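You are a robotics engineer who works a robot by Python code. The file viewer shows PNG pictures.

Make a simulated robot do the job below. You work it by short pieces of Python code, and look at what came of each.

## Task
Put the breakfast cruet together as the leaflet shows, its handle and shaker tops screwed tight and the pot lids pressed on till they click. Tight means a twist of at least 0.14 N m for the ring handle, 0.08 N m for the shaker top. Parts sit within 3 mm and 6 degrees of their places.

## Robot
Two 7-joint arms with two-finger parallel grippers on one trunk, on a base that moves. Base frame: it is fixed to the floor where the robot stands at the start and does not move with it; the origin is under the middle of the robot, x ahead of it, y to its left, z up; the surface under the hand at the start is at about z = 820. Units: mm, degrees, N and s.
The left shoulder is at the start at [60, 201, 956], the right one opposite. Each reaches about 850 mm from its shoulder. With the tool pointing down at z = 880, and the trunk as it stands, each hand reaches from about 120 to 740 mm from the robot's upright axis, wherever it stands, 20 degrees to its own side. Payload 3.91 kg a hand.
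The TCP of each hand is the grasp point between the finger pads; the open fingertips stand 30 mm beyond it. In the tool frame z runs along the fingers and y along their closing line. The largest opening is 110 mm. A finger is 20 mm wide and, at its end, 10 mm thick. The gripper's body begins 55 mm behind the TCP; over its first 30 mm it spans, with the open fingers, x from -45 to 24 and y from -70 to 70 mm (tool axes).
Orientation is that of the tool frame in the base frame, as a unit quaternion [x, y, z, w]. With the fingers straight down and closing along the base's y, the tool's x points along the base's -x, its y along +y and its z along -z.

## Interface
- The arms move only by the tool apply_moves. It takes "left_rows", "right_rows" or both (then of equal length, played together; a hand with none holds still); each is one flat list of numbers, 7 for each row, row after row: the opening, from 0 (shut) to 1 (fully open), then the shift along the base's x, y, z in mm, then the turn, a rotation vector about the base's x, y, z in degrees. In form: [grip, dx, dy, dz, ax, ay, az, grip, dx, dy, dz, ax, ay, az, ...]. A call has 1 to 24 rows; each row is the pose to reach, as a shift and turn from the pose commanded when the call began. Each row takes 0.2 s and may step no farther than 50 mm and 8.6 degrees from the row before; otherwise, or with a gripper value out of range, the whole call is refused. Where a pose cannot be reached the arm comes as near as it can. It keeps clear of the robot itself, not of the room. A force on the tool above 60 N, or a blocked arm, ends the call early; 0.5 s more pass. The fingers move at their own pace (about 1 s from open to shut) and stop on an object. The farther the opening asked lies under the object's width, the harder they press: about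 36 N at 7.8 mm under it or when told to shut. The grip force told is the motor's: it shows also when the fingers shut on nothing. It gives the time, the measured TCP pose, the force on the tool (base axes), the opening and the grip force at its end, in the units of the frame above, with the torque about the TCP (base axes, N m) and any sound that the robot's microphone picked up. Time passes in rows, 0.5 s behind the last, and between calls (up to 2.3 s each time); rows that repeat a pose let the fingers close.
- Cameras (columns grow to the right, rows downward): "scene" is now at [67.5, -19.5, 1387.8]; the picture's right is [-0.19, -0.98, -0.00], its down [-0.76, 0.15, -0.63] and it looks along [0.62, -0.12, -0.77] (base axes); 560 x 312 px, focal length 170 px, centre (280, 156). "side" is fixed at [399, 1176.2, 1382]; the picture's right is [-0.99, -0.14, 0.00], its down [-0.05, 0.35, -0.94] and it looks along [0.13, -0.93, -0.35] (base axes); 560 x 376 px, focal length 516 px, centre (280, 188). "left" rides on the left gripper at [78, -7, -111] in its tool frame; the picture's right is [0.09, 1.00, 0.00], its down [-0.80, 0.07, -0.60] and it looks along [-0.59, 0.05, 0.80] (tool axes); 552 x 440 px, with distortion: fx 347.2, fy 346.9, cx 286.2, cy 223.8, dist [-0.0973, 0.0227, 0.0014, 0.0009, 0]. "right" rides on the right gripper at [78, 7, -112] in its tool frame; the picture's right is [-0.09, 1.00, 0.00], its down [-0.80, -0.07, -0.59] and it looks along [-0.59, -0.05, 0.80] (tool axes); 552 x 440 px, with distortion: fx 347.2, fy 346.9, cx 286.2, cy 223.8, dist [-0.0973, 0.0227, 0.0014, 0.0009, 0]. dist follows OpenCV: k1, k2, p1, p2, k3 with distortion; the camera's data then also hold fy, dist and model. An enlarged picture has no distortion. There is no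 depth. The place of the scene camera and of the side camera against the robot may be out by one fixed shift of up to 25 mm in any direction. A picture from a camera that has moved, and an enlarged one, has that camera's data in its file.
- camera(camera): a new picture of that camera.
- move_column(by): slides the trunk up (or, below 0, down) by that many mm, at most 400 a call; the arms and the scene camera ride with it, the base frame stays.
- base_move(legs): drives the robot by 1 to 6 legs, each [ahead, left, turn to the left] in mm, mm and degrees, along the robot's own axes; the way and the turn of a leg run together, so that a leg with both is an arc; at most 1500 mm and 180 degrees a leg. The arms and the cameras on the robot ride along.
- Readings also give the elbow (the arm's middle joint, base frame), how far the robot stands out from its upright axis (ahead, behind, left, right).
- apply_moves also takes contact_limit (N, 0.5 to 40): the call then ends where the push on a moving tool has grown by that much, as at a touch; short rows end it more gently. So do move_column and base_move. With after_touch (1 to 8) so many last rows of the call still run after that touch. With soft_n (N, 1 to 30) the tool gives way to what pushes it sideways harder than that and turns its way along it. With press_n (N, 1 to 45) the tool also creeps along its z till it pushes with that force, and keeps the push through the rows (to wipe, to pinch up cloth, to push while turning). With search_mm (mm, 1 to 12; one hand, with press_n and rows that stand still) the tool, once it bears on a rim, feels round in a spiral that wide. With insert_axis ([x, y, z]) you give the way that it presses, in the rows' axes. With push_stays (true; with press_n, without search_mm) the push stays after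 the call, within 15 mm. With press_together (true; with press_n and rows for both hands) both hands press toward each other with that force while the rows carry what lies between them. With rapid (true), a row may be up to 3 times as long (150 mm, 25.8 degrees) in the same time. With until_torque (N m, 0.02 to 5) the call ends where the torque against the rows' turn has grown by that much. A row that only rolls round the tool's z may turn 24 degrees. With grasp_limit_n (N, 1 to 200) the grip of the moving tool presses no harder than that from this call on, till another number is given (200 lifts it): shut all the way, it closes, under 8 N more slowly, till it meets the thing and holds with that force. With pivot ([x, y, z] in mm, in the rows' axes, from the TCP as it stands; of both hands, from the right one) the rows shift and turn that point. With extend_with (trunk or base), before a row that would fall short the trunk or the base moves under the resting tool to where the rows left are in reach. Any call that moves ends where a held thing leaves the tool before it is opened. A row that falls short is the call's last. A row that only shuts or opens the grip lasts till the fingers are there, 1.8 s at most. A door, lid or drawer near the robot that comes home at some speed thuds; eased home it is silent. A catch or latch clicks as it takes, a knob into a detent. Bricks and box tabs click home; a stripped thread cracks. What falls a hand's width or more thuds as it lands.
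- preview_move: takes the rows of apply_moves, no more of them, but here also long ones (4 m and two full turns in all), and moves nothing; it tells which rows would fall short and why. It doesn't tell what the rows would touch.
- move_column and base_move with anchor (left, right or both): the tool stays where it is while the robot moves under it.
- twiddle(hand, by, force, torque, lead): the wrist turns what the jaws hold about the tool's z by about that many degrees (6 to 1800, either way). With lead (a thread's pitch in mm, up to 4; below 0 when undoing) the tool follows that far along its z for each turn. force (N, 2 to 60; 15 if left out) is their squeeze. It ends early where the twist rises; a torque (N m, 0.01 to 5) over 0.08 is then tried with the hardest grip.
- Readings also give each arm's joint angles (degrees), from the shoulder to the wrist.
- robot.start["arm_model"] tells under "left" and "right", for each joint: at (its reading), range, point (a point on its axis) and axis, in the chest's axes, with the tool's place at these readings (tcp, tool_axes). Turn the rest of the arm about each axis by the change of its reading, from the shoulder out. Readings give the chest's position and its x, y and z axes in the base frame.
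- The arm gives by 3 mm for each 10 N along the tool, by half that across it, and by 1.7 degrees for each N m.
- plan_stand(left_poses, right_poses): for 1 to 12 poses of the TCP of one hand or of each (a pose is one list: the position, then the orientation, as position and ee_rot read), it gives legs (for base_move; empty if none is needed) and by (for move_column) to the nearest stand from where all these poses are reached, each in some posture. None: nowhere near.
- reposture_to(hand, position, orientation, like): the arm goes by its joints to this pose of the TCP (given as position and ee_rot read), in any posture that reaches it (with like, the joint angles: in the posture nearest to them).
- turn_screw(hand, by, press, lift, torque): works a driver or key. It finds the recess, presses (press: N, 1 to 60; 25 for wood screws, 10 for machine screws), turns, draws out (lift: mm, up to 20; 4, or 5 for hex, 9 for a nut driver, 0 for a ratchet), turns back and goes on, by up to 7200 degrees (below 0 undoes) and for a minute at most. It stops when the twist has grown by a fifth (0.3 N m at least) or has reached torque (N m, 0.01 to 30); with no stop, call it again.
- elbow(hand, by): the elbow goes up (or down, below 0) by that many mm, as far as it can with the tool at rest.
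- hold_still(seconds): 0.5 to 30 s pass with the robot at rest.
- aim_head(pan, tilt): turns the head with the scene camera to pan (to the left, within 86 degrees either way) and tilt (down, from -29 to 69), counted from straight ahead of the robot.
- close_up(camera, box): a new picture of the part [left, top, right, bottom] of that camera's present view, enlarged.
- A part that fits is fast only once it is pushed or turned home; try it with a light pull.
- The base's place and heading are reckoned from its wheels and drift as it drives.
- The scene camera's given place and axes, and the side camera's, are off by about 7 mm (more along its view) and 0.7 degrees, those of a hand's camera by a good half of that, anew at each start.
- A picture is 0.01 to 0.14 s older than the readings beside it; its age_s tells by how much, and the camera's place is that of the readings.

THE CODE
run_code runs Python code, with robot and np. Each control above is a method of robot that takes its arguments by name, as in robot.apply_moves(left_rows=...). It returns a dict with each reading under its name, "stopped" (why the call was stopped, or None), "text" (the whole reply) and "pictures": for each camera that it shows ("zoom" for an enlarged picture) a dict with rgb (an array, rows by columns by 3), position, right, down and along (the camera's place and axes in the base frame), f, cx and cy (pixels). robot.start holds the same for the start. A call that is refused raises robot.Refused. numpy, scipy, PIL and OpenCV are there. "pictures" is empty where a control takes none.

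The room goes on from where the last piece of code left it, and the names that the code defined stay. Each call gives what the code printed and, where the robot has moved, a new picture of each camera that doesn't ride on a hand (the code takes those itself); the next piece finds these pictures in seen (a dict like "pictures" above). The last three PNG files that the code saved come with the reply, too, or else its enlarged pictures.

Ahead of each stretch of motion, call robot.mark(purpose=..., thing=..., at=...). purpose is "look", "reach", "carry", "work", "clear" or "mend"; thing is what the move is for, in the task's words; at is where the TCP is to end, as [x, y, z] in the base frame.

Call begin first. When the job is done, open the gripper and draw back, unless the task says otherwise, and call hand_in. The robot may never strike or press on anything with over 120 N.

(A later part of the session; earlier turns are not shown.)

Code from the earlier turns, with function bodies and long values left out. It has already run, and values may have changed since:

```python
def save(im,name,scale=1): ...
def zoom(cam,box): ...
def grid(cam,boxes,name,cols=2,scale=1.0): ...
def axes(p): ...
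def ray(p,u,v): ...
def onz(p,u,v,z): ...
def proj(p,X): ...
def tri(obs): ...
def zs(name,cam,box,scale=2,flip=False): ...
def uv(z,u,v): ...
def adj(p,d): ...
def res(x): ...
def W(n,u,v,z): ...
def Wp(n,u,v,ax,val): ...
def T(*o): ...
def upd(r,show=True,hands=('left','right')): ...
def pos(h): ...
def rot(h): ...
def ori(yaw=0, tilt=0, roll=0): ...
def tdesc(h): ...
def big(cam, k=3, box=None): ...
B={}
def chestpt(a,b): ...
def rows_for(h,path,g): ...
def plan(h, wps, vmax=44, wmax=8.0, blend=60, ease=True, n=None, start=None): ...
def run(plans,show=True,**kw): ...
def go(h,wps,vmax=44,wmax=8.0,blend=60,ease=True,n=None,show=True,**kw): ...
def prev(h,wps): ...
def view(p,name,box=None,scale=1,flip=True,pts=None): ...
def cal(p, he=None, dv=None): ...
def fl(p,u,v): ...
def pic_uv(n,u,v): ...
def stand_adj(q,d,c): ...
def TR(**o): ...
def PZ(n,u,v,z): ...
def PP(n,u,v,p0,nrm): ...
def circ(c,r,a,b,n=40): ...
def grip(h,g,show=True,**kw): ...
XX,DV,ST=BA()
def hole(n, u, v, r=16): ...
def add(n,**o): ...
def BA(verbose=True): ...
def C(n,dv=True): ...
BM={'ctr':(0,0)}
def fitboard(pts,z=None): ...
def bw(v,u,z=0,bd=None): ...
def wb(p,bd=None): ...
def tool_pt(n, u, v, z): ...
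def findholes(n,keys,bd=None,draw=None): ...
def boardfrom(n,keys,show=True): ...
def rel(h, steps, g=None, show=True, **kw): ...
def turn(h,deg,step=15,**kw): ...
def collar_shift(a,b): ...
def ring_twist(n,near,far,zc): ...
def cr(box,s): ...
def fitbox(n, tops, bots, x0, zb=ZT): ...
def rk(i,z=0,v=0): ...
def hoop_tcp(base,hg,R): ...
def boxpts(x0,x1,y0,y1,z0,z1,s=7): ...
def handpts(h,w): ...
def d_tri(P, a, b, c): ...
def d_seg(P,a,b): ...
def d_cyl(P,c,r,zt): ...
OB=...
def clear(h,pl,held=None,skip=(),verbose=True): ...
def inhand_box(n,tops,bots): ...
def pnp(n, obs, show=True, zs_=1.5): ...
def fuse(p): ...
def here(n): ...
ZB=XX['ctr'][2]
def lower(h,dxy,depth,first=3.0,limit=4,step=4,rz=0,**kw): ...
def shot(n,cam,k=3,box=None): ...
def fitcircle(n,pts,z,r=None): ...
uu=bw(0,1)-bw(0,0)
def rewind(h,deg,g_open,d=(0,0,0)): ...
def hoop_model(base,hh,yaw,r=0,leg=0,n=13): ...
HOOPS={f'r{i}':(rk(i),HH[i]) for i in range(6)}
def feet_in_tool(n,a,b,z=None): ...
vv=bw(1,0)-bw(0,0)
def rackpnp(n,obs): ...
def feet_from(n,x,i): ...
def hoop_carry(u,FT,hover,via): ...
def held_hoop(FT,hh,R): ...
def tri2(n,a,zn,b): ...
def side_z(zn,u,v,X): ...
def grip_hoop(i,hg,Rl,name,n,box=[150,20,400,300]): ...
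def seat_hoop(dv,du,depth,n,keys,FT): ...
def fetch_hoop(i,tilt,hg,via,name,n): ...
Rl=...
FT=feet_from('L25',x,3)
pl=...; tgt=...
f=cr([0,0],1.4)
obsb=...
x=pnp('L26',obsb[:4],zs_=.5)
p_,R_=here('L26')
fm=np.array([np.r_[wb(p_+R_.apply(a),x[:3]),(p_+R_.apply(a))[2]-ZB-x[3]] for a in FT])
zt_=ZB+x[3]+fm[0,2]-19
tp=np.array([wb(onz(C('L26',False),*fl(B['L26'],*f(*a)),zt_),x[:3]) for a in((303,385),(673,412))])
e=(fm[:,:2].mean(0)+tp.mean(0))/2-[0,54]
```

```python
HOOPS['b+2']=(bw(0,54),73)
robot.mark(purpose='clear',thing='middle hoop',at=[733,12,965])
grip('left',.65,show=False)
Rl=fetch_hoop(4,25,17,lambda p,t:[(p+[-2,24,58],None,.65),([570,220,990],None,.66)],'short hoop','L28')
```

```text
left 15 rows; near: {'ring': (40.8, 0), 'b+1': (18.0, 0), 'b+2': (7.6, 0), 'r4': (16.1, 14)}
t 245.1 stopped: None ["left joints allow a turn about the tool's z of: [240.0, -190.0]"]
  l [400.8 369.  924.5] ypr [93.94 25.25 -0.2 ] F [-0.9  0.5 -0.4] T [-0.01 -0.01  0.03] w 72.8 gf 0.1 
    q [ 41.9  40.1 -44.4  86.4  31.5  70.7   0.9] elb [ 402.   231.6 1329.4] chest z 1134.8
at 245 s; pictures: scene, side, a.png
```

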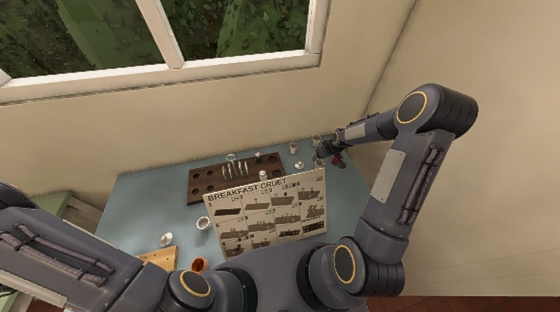

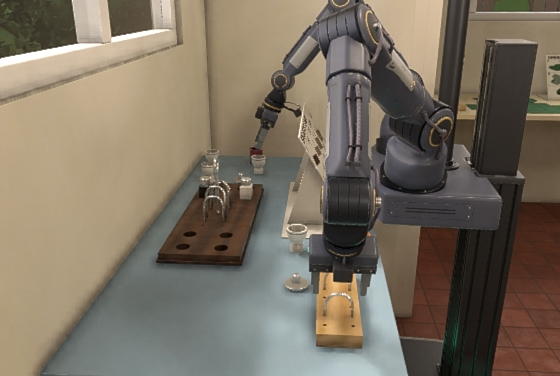

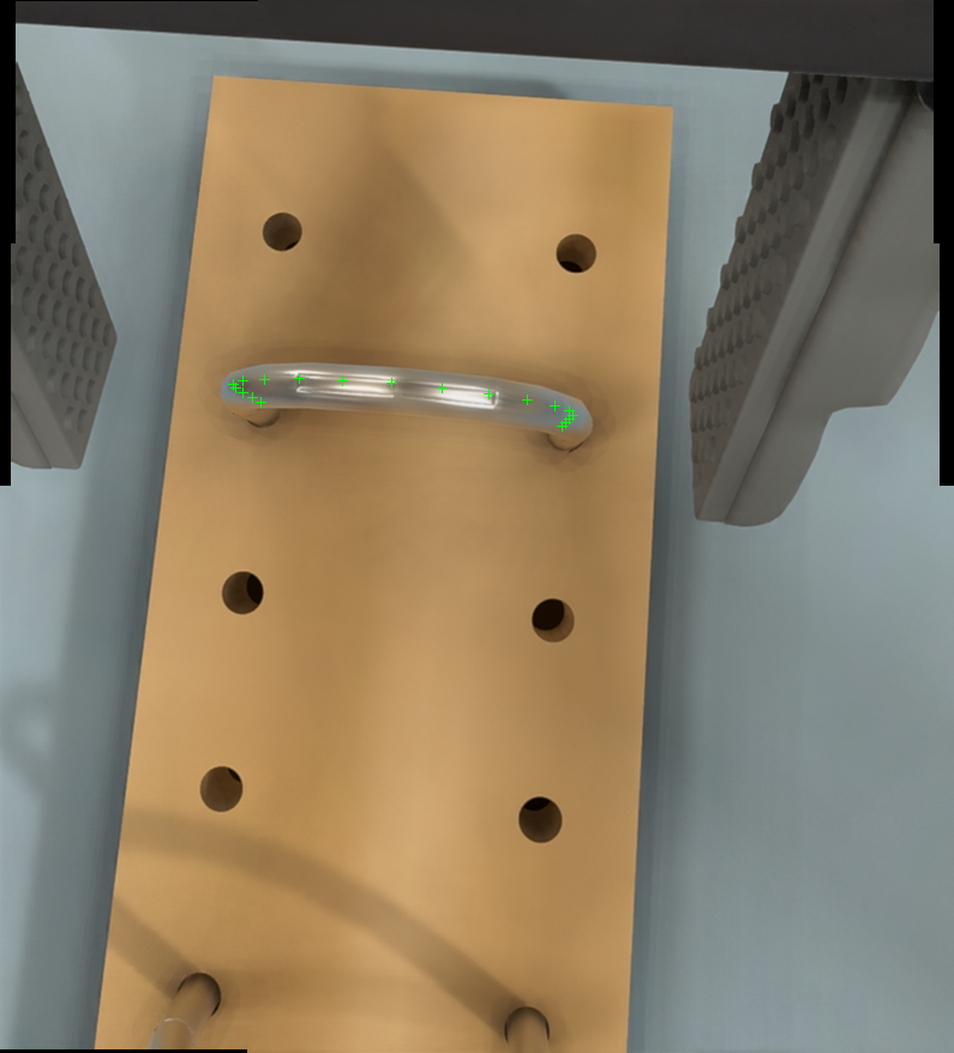

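```python
grip_hoop(4,17.5,Rl,'short hoop','L29')
```

```text
left 4 rows; near: {}
t 247.7 stopped: None ["left joints allow a turn about the tool's z of: [230.0, -190.0]"]
  l [399.2 370.5 882.8] ypr [93.87 24.83 -0.14] F [ 1.2 -0.3  2.2] T [-0.06  0.02 -0.01] w 54.8 gf 35.7 
    q [ 44.8  45.3 -41.8  85.4  34.1  66.6  -0.9] elb [ 409.2  247.6 1302.6] chest z 1134.9
at 248 s; pictures: scene, side, a.png
```

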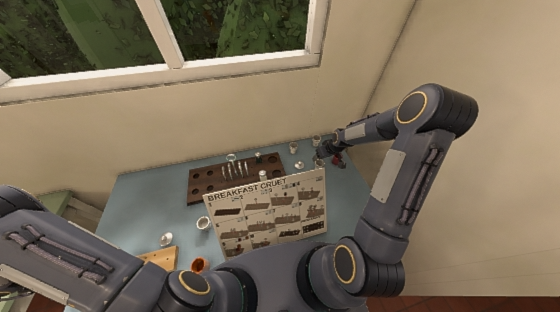

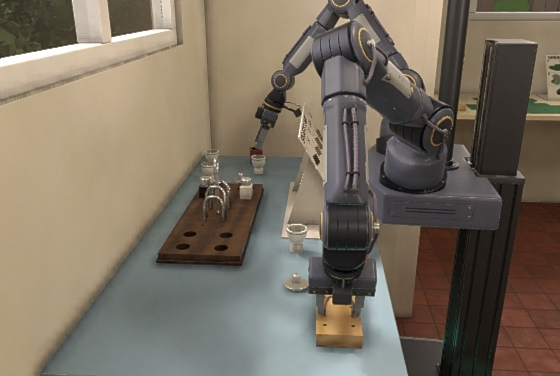

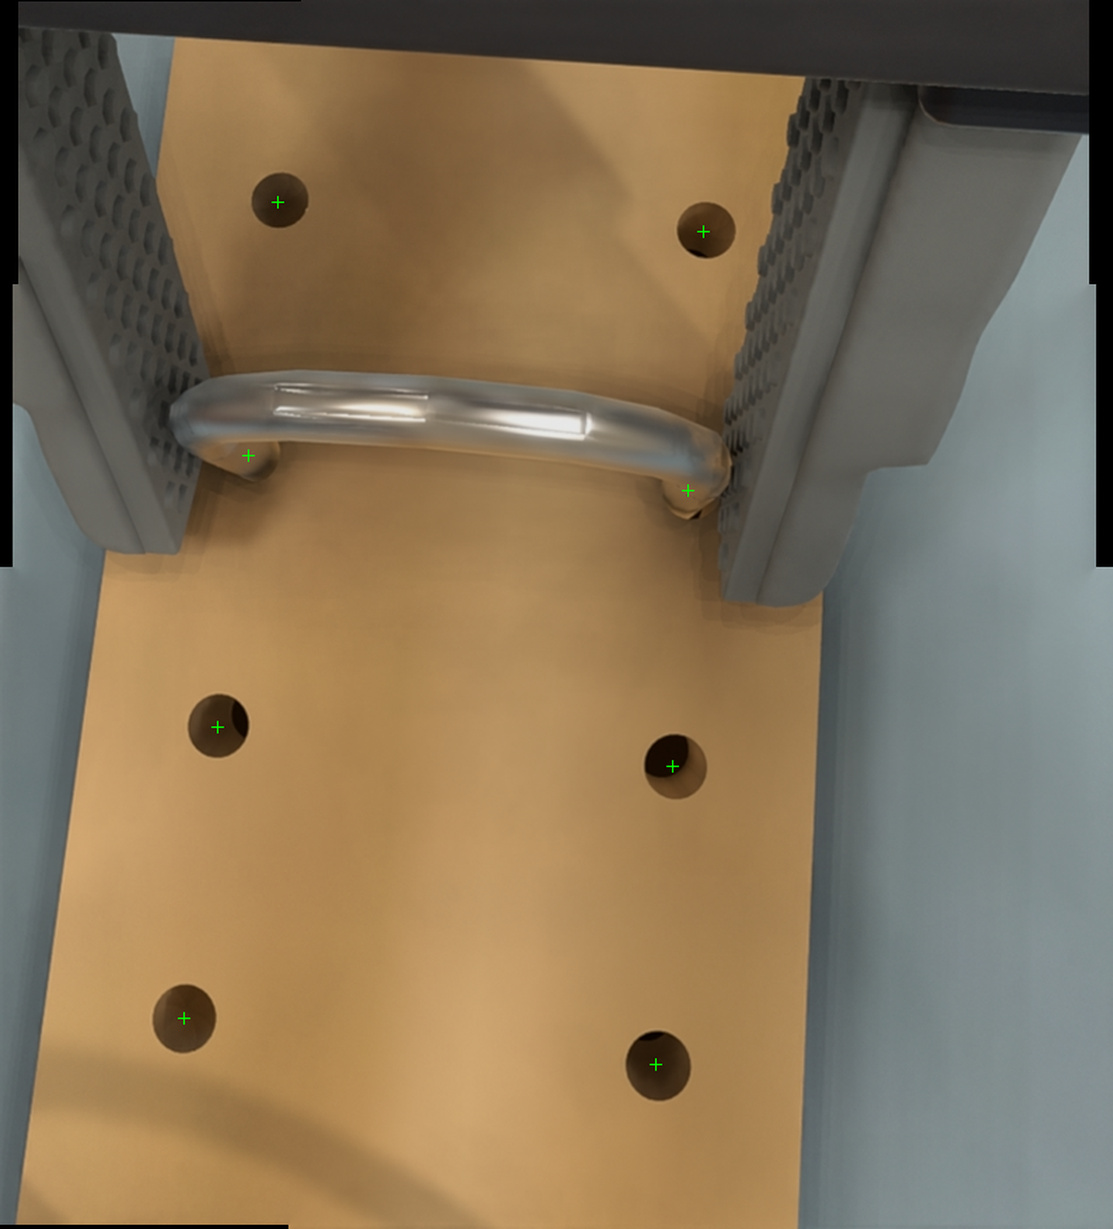

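```python
f=cr([0,0],1.4)
x=rackpnp('L29',[((5,-25),f(280,200)),((5,25),f(706,230)),((3,-25),f(218.5,726)),((3,25),f(675.5,766.5)),((2,-25),f(184.5,1018.5)),((2,25),f(658,1066))])
FT=feet_from('L29',x,4); print(FT)
pl,tgt=hoop_carry(80,FT,28,lambda p,t:[(p+[0,0,58],None,0),([560,280,975],None,0),(t+[-8,60,55],None,0),(t+[0,5,20],None,0)])
if clear('left',pl,held_hoop(FT,50,rot('left')))>6:
    robot.mark(purpose='carry',thing='short hoop',at=list(tgt))
    run({'left':pl})
    shot('L30','left',3,[150,0,400,280]); view(C('L30'),'a.png',scale=1.4)
    zs('s9','side',[180,192,240,239],2)
```

```text
L29 rack [411.31 193.09   3.79   0.51] res 0.7
(array([-6.59, 24.66, 35.6 ]), array([ -6.56, -25.34,  35.74]))
left 18 rows; near: {'b+2': (10.5, 17), 'b+1': (36.4, 17)}
t 252.2 stopped: None ["left joints allow a turn about the tool's z of: [290.0, -130.0]"]
  l [730.7  15.2 909.9] ypr [93.87 24.68 -0.15] F [-0.5  0.   0. ] T [0.04 0.   0.  ] w 54.8 gf 36.1 
    q [ -8.4  56.9 -33.4  81.2  41.4  53.9  55.1] elb [ 517.7   33.  1325. ] chest z 1135.5
at 252 s; pictures: scene, side, a.png, s9.png
```

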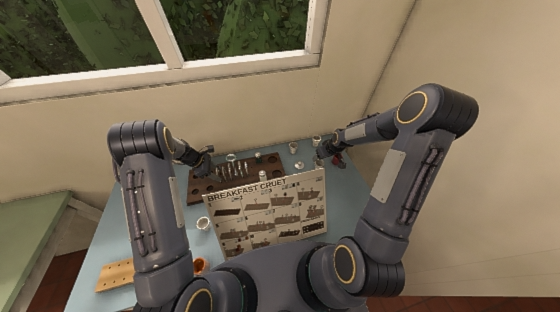

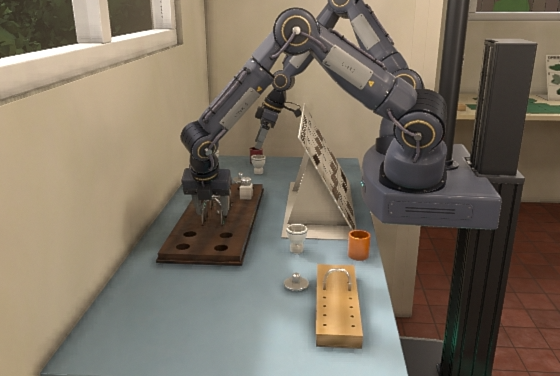

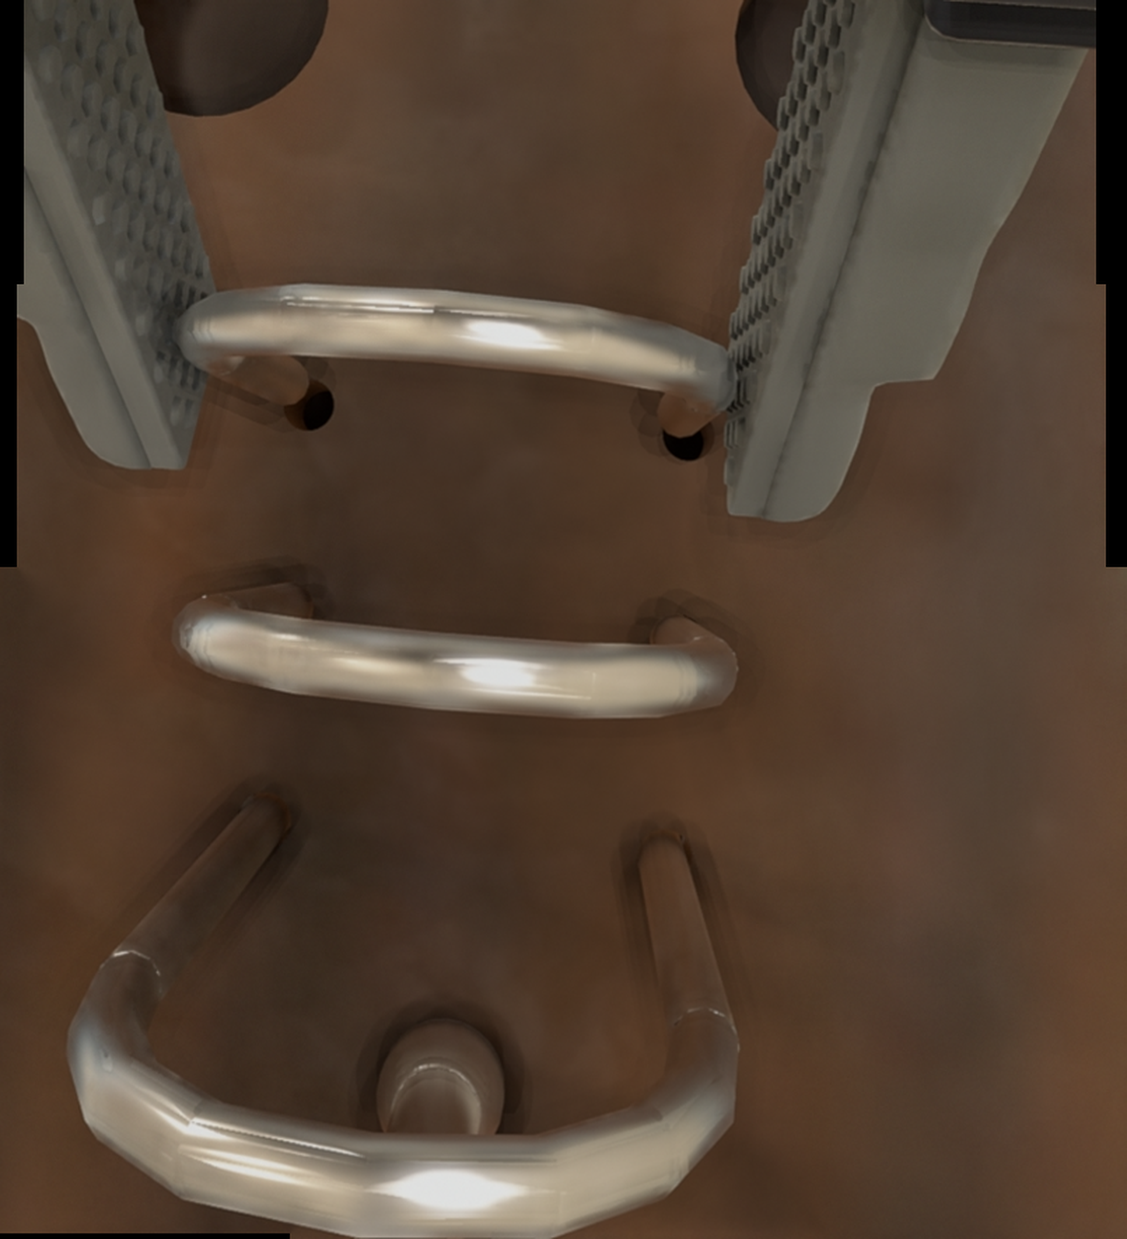

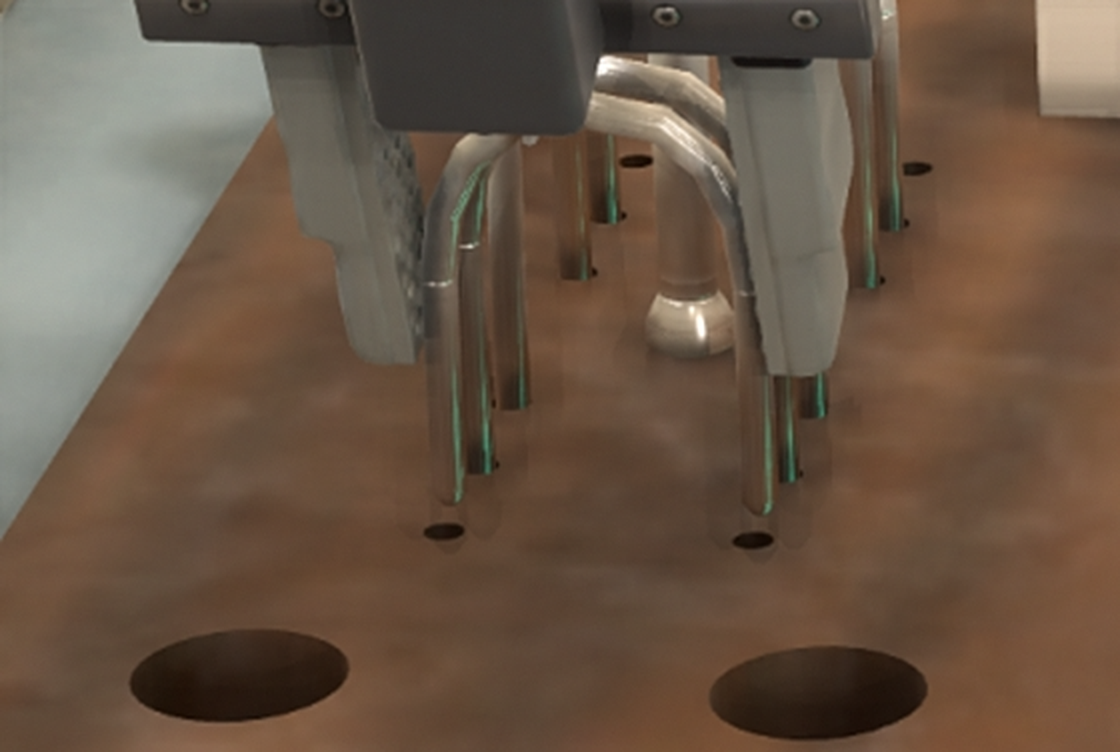

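```python
f=cr([0,0],1.4)
obsb=[(BM['N+3'],f(309,405)),(BM['F+3'],f(686,436))]
x=pnp('L30',obsb,zs_=.4); p_,R_=here('L30')
fm=np.array([np.r_[wb(p_+R_.apply(a),x[:3]),(p_+R_.apply(a))[2]-ZB-x[3]] for a in FT]); print('feet(model)',fm)
zt_=ZB+x[3]+fm[0,2]-19
tp=np.array([wb(onz(C('L30',False),*fl(B['L30'],*f(*a)),zt_),x[:3]) for a in((286,382),(681,414))]); print('tips',tp)
e=(fm[:,:2].mean(0)+tp.mean(0))/2-[0,80]; print(e)
if np.abs(e).max()<3.5:
    d=-e[0]*vv-e[1]*uu; r=lower('left',d[:2],fm[0,2]-2.5,first=3,step=3.5,limit=6)
    print('feet level',[(pos('left')+rot('left').apply(a))[2]-ZB for a in FT]); zs('s9','side',[180,192,240,239],1.5)
```

```text
L30 board [738.3  -75.36   3.83  -0.2 ] max res 0.9
feet(model) [[-26.31  81.65  27.79]
 [ 23.69  81.65  27.76]]
tips [[-26.49  82.04]
 [ 23.37  81.98]]
[-1.44  1.83]
t 254.7 stopped: stopped in row 9 (left hand): the force on the tool changed by as much as was asked; the commanded pose now lies on the row's line, as far along as the tool got ["left joints allow a turn about the tool's z of: [290.0, -130.0]", "stopped in row 9 (left hand): the force on the tool changed by as much as was asked; the commanded pose now lies on the row's line, as far along as the tool got"]
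  l [733.8  11.9 887.9] ypr [93.9  24.67  0.02] F [ 0.1  0.6 -0.5] T [-0.01  0.    0.02] w 54.8 gf 36.5 
    q [ -7.   59.4 -32.1  80.3  42.2  52.2  54.2] elb [ 526.7   33.  1310.1] chest z 1135.4
feet level [np.float64(5.916605945141896), np.float64(5.785842543442868)]
at 255 s; pictures: scene, side, s9.png
```

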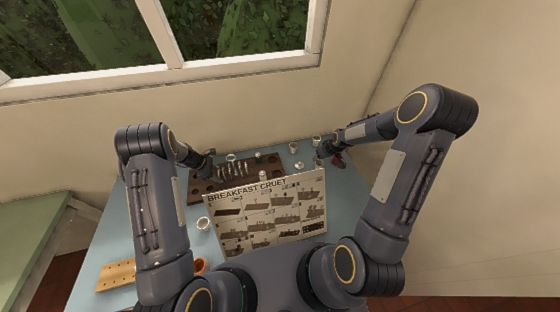

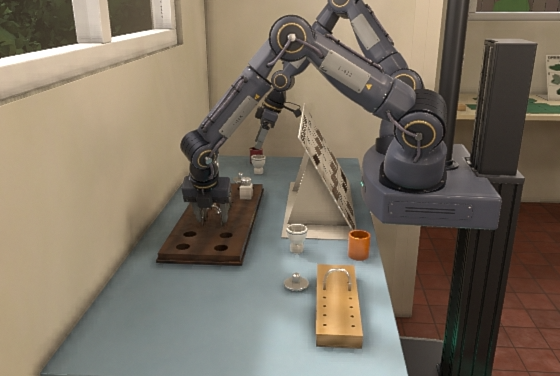

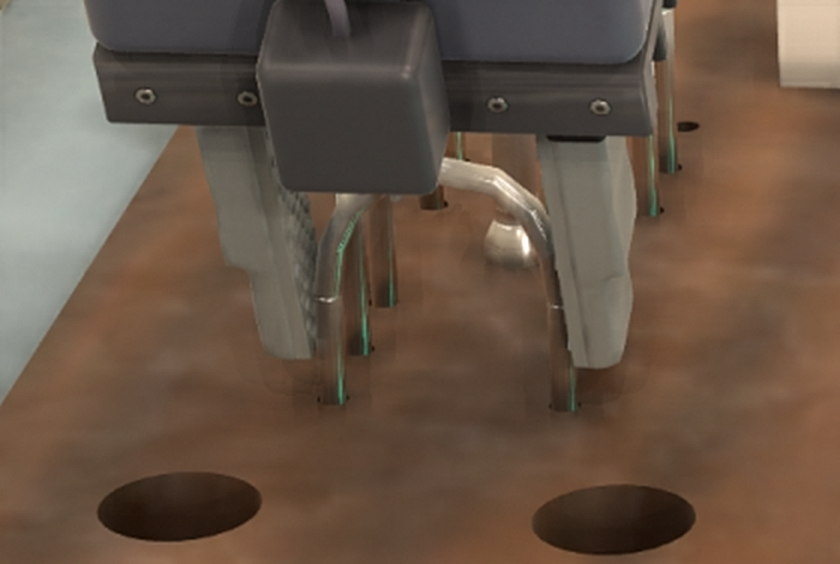

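```python
HOOPS['b+3']=(bw(0,80),57)
robot.mark(purpose='clear',thing='short hoop',at=[731,36,948])
grip('left',.65,show=False)
Rl=fetch_hoop(1,-8,16,lambda p,t:[(p+[-2,24,58],None,.65),([570,200,985],ori(94,8),.66)],'short hoop','L31')
```

```text
left 13 rows; near: {'ring': (41.8, 0), 'b+1': (40.3, 0), 'b+2': (15.9, 0), 'b+3': (6.9, 0), 'r1': (16.8, 12)}
t 258.8 stopped: None ["left joints allow a turn about the tool's z of: [260.0, -200.0]"]
  l [406.5 270.5 925.7] ypr [94.06 -7.95  0.04] F [-0.1 -0.3 -0.4] T [-0.02 -0.02 -0.01] w 71.8 gf 0.2 
    q [  7.3  24.5 -53.6 127.5  13.3  14.4  27.5] elb [ 378.7  132.4 1420.6] chest z 1136.2
at 259 s; pictures: scene, side, a.png
```

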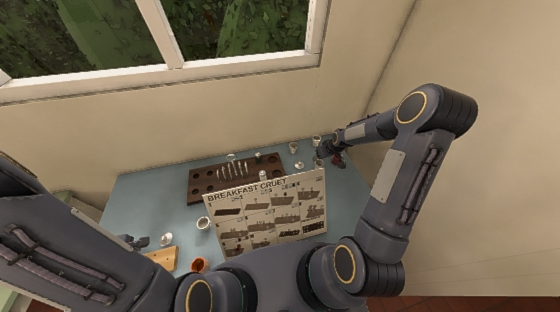

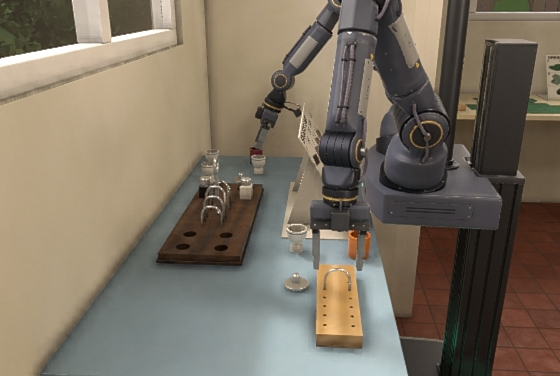

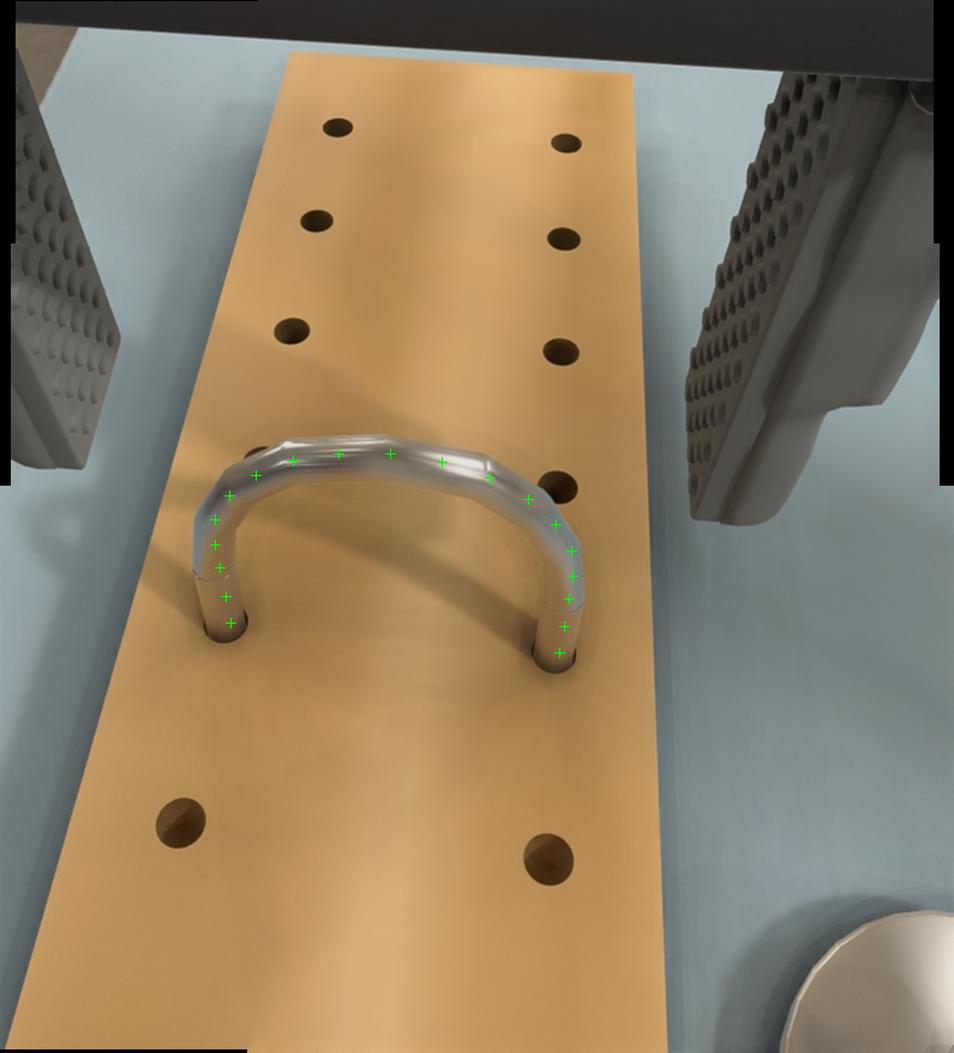

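```python
grip_hoop(1,16,Rl,'short hoop','L32')
```

```text
left 5 rows; near: {'lid1': (28.2, 4)}
t 261.7 stopped: None ["left joints allow a turn about the tool's z of: [280.0, -200.0]"]
  l [405.8 267.2 881.6] ypr [93.57 -7.87 -0.  ] F [ 0.5 -0.2  0.7] T [-0.03  0.02  0.02] w 54.4 gf 35.6 
    q [ 21.9  30.2 -38.9 127.1  17.5   6.1  23.6] elb [ 397.3  169.5 1389.9] chest z 1136.2
at 262 s; pictures: scene, side, a.png
```

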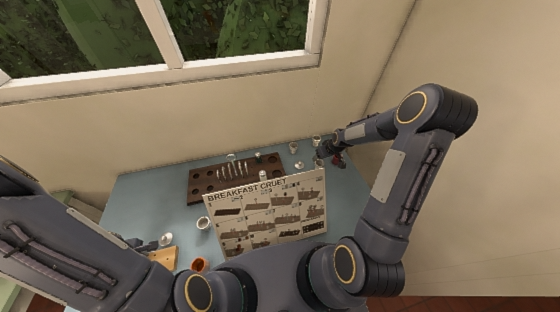

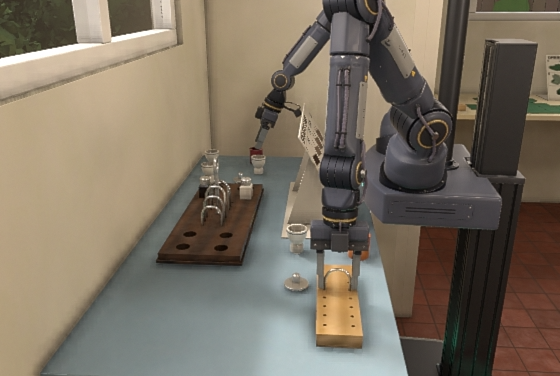

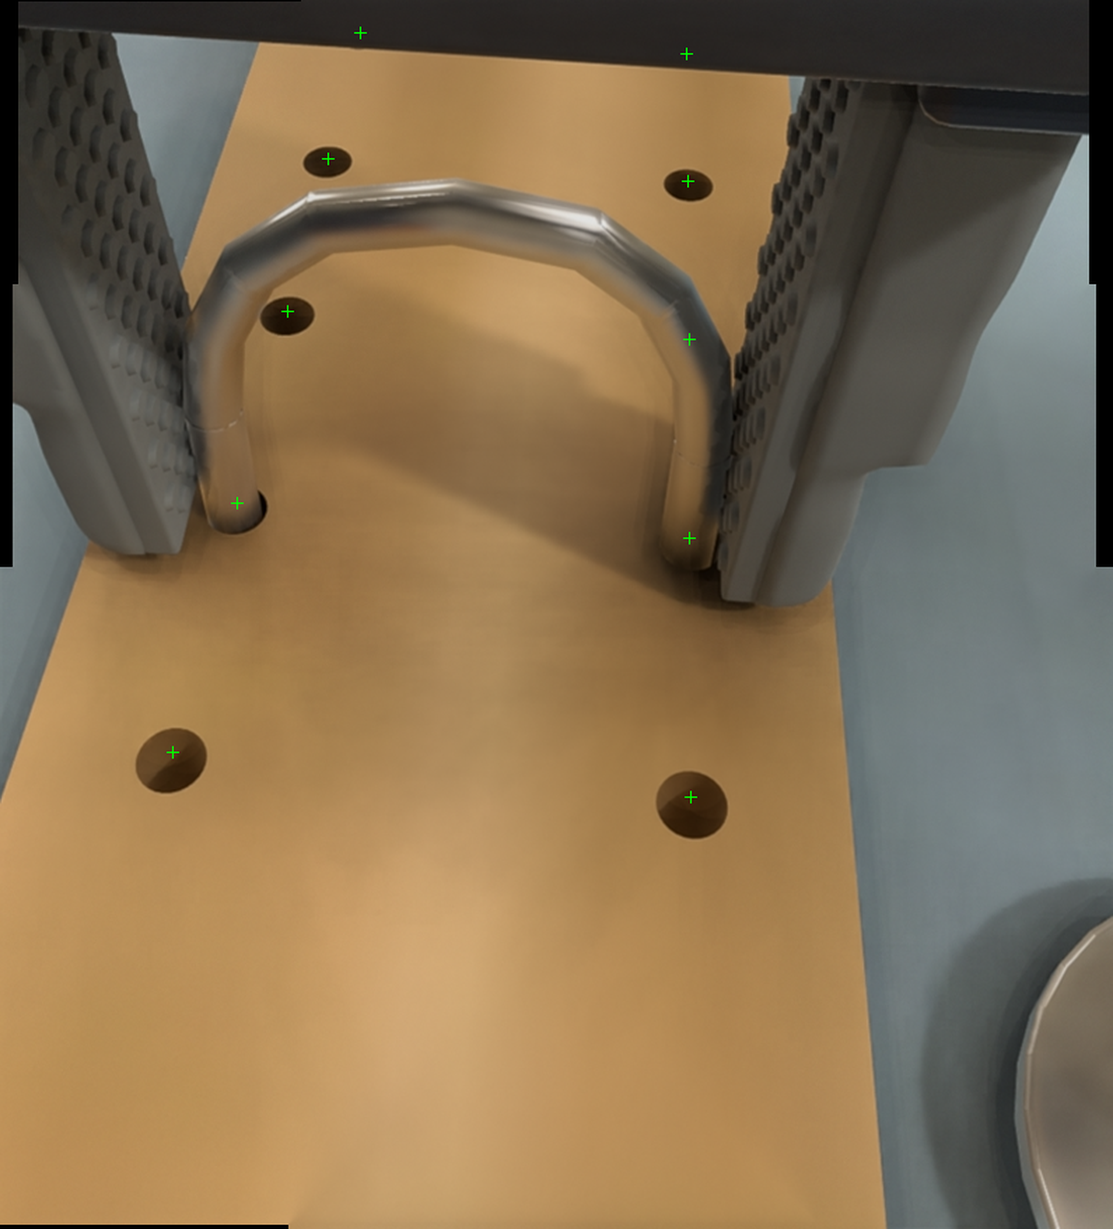

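```python
f=cr([0,0],1.4)
x=rackpnp('L32',[((3,-25),f(327.5,162)),((3,25),f(688.5,185.5)),((2,-25),f(287.5,316)),((0,-25),f(171.5,760.5)),((0,25),f(692,805))])
FT=feet_from('L32',x,1); print(FT)
pl,tgt=hoop_carry(-80,FT,28,lambda p,t:[(p+[5,3,58],None,0),(p+[120,0,105],None,0),(bw(-82,200,155),None,0),(bw(-72,-95,168),None,0),(t+[0,-4,70],None,0),(t+[0,0,20],None,0)])
if clear('left',pl,held_hoop(FT,50,rot('left')))>6:
    robot.mark(purpose='carry',thing='short hoop',at=list(tgt))
    run({'left':pl})
    shot('L33','left',3,[150,0,400,280]); view(C('L33'),'a.png',scale=1.4)
    zs('s9','side',[190,172,250,219],2)
```

```text
L32 rack [411.26 192.19   3.8   -0.08] res 0.1
(array([ 0.8 , 24.68, 35.28]), array([  0.62, -25.32,  35.36]))
left 23 rows; near: {'stem': (33.0, 16), 'ring': (23.4, 17), 'lid1': (32.5, 0), 'white': (15.2, 22), 'blackP': (15.1, 22), 'b+1': (42.4, 16), 'b-1': (39.1, 22), 'b-2': (13.2, 22)}
t 266.9 stopped: None ["left joints allow a turn about the tool's z of: [310.0, -90.0]"]
  l [ 745.8 -158.5  910.6] ypr [93.73 -8.04  0.14] F [ 0.  -0.9 -0.2] T [0.02 0.   0.  ] w 54.4 gf 35.9 
    q [-44.1  79.1 -52.2  67.   30.1  59.8  97.9] elb [ 477.1 -185.4 1274.5] chest z 1135.8
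at 267 s; pictures: scene, side, a.png, s9.png
```

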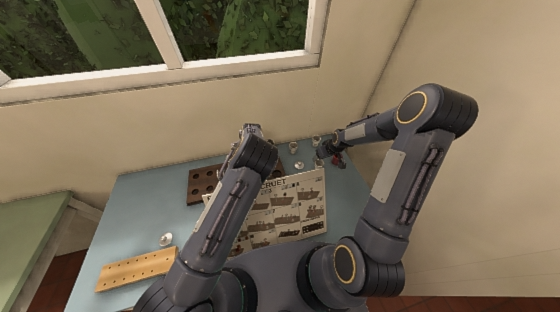

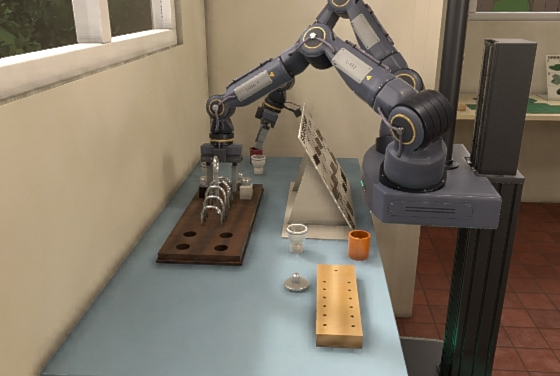

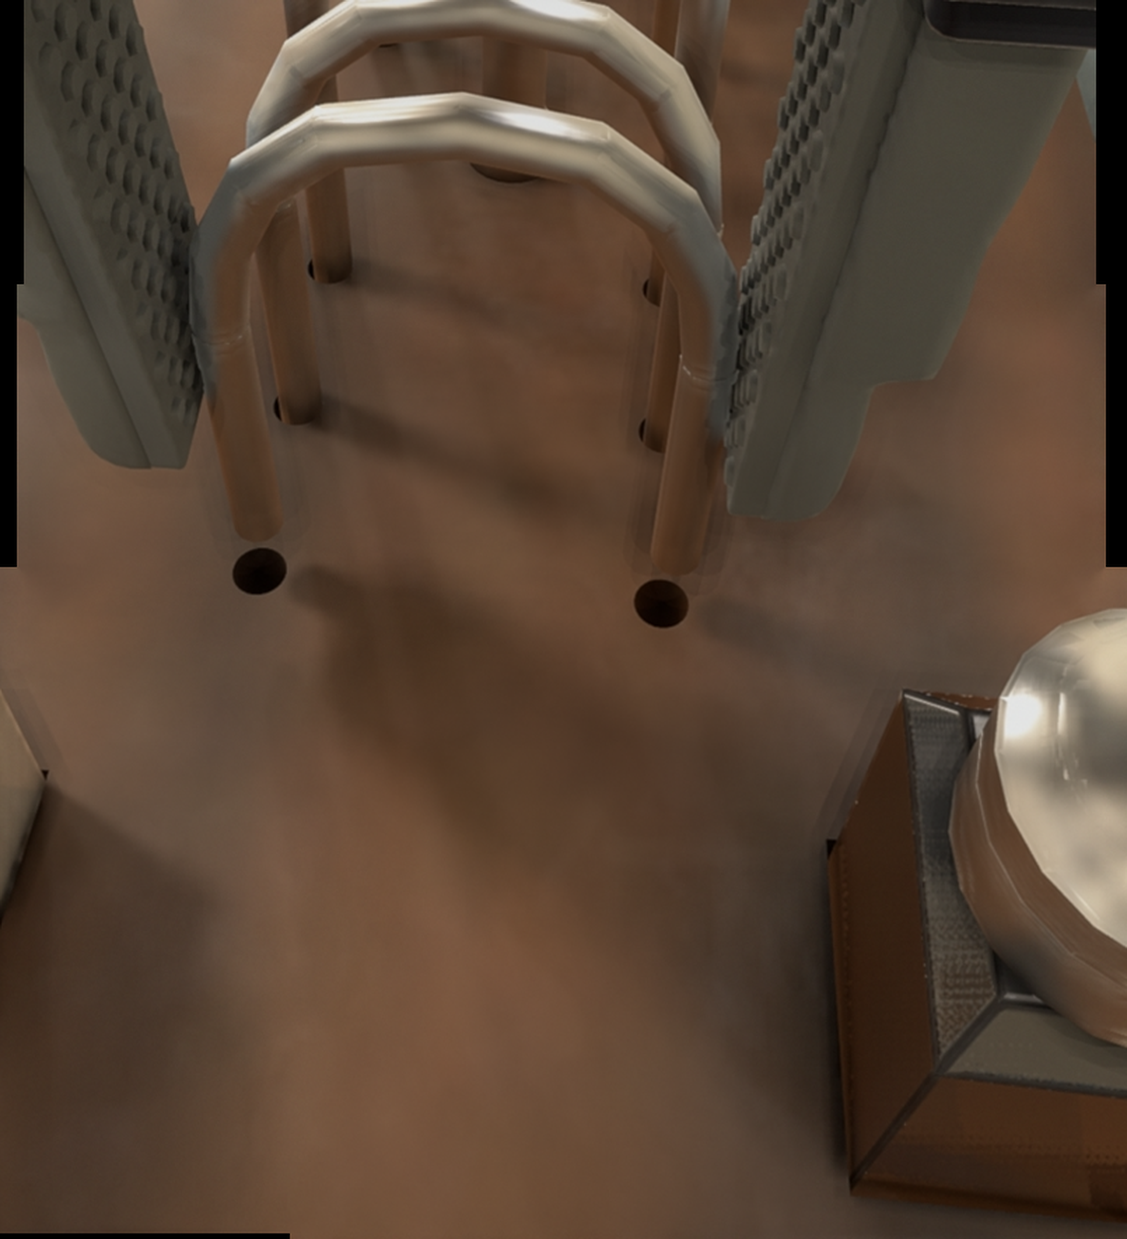

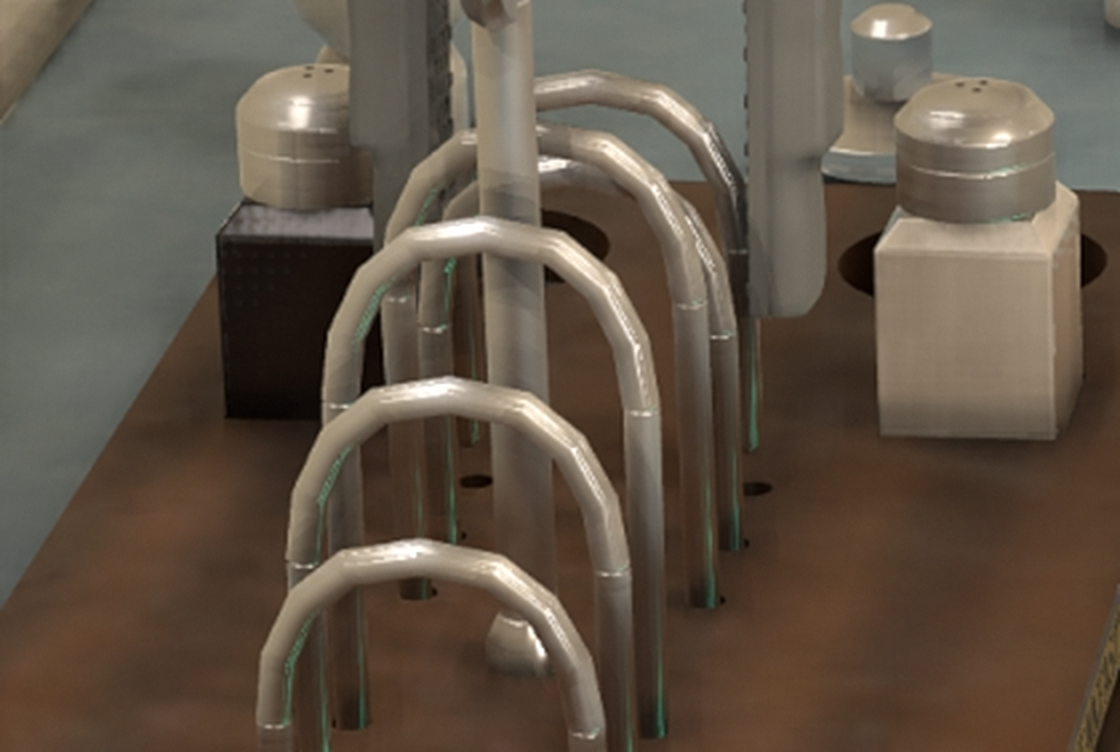

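```python
f=cr([0,0],1.4)
obsb=[(BM['N-3'],f(259.5,571)),(BM['F-3'],f(661.5,603.5)),((-43.6,-107.8),f(49,771)),((43.6,-107.8),f(826,840))]
x=pnp('L33',obsb,zs_=.5); p_,R_=here('L33')
fm=np.array([np.r_[wb(p_+R_.apply(a),x[:3]),(p_+R_.apply(a))[2]-ZB-x[3]] for a in FT]); print('feet(model)',fm)
zt_=ZB+x[3]+fm[0,2]-19
tp=np.array([wb(onz(C('L33',False),*fl(B['L33'],*f(*a)),zt_),x[:3]) for a in((258,521),(675,555))]); print('tips',tp)
e=(fm[:,:2].mean(0)+tp.mean(0))/2-[0,-80]; print(e)
if np.abs(e).max()<3.5:
    d=-e[0]*vv-e[1]*uu; r=lower('left',d[:2],fm[0,2]-2.5,first=3,step=3.5,limit=6)
    print('feet level',[(pos('left')+rot('left').apply(a))[2]-ZB for a in FT]); shot('L34','left',3,[150,0,400,280]); view(C('L34'),'a.png')
```

```text
L33 board [738.64 -75.07   3.89  -0.6 ] max res 1.2
feet(model) [[-23.61 -79.83  30.21]
 [ 26.39 -79.79  30.06]]
tips [[-24.06 -80.04]
 [ 25.78 -80.18]]
[1.12 0.04]
t 269.4 stopped: stopped in row 10 (left hand): the force on the tool changed by as much as was asked; the commanded pose now lies on the row's line, as far along as the tool got ["left joints allow a turn about the tool's z of: [310.0, -80.0]", "stopped in row 10 (left hand): the force on the tool changed by as much as was asked; the commanded pose now lies on the row's line, as far along as the tool got"]
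  l [ 744.8 -158.7  889.4] ypr [93.59 -7.87 -0.17] F [ 1.  -0.4  0.5] T [-0.06  0.01  0.01] w 54.4 gf 35.9 
    q [-43.2  81.2 -51.1  67.   30.6  57.4  98. ] elb [ 479.1 -189.6 1267.3] chest z 1135.8
feet level [np.float64(7.383379356564774), np.float64(7.4750791895874045)]
at 269 s; pictures: scene, side, a.png
```

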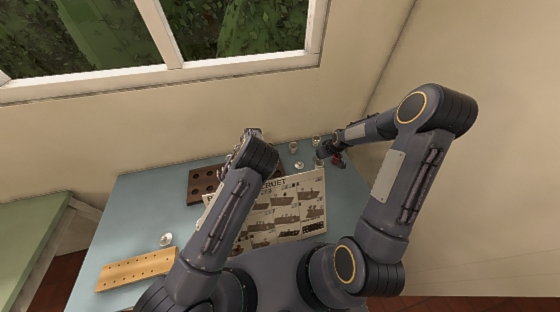

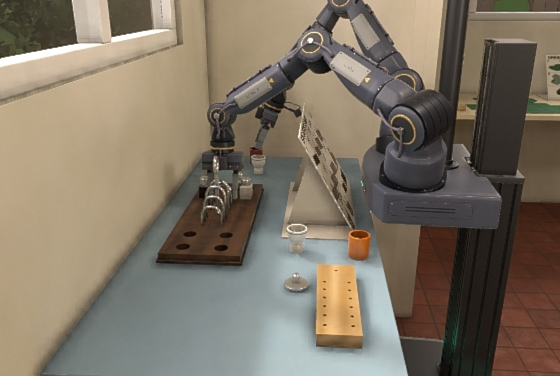

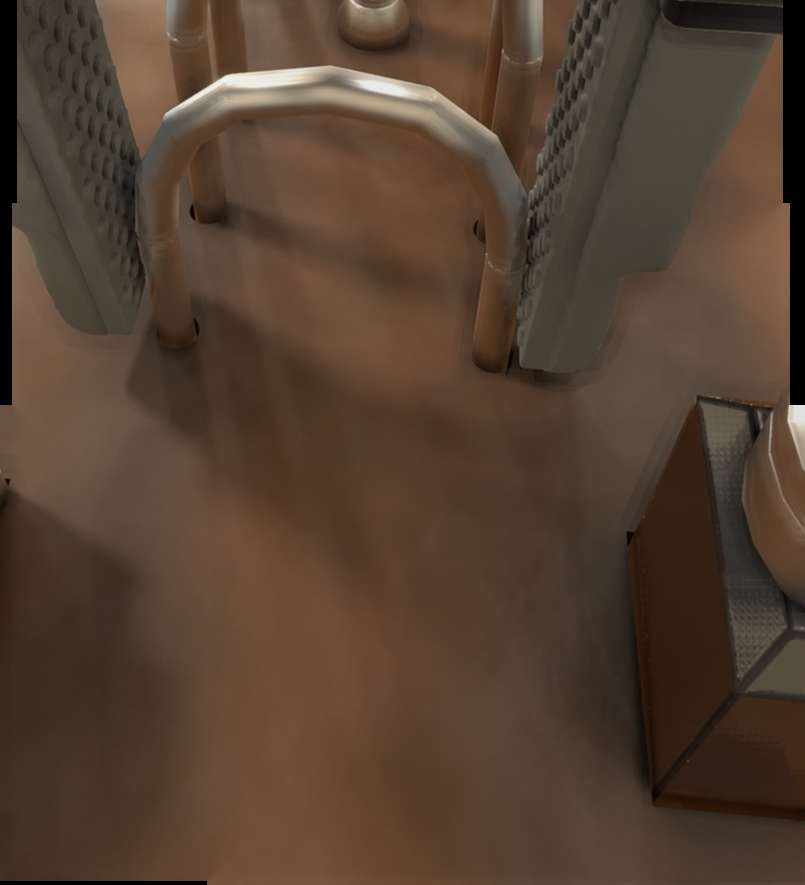

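```python
HOOPS['b-3']=(bw(0,-80),57)
robot.mark(purpose='clear',thing='short hoop',at=[745,-163,960])
grip('left',.65,show=False)
print(XX['cup1'],XX['cup4'],XX['cupmid'],XX['cupfar'],XX['red'],XX['lid1'],XX['lid2'])
def cup_tcp(c,zg,R,d=12): return np.array([c[0],c[1],zg])-R.apply([0,0,30-d])
Rl=ori(-84,-20); ph=cup_tcp(XX['cup1'],873+45,Rl); p=pos('left')
pl=plan('left',[(p+[0,-6,70],None,.65),(bw(-55,-95,200),ori(70,-8),.65),(bw(-105,60,225),ori(0,-12),.66),(ph+[35,25,95],ori(-68,-18),.68),(ph+[2,5,35],Rl,.68),(ph,None,.68)],blend=28)
if clear('left',pl)>5:
    robot.mark(purpose='reach',thing='egg cup',at=list(ph))
    print(prev('left',[(ph+[35,25,95],ori(-68,-18),.68),(ph,Rl,.68)]))
```

```text
[509.26  63.6  879.38] [ 705.48 -501.98  879.6 ] [ 852.74 -401.47  880.52] [ 880.83 -548.06  880.15] [ 735.14 -618.47  876.32] [493.8  227.12 848.63] [ 750.27 -410.06  847.01]
left 26 rows; near: {'leaflet': (12.1, 17), 'stem': (43.4, 0), 'ring': (28.5, 0), 'cup1': (25.6, 25), 'white': (11.0, 0), 'blackP': (10.4, 0), 'b-1': (32.9, 0), 'b-2': (17.1, 0), 'b-3': (7.6, 0)}
every row is in reach
at 270 s; pictures: scene, side
```

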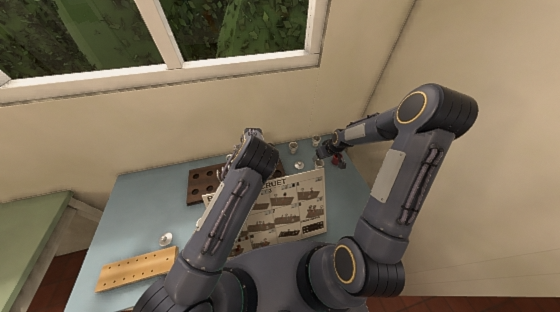

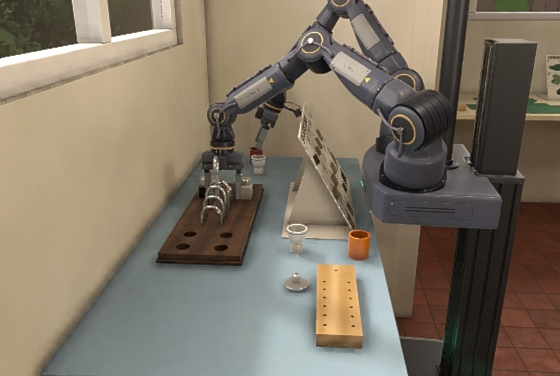

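```python
pl=plan('left',[(p+[0,-6,70],None,.65),(bw(-55,-95,195),ori(72,-8),.65),(bw(-80,90,210),ori(5,-12),.66),(ph+[65,65,85],ori(-60,-18),.68),(ph+[3,14,35],Rl,.68),(ph,None,.68)],blend=28,wmax=8.4)
best=clear('left',pl); lf=clear('left',pl,skip=[k for k in list(OB)+list(HOOPS)+['stem','ring']])
if best>5 and lf>28:
    run({'left':pl})
    shot('L35','left',3,[100,0,450,300]); view(C('L35'),'a.png',scale=1.2)
```

```text
left 25 rows; near: {'leaflet': (40.3, 16), 'stem': (43.4, 0), 'ring': (28.5, 0), 'cup1': (25.6, 24), 'white': (11.0, 0), 'blackP': (10.4, 0), 'b-1': (32.9, 0), 'b-2': (17.1, 0), 'b-3': (7.6, 0)}
left 25 rows; near: {'leaflet': (40.3, 16)}
t 276.4 stopped: None ["left joints allow a turn about the tool's z of: [120.0, -350.0]"]
  l [508.5  70.3 933. ] ypr [-83.62 -19.97  -0.22] F [-0.3  0.3 -0.1] T [0.   0.   0.02] w 74.8 gf 0.1 
    q [  15.7   24.6  -12.1  126.9   12.5   27.6 -121.8] elb [ 375.4  148.7 1415.3] chest z 1137.7
at 276 s; pictures: scene, side, a.png
```

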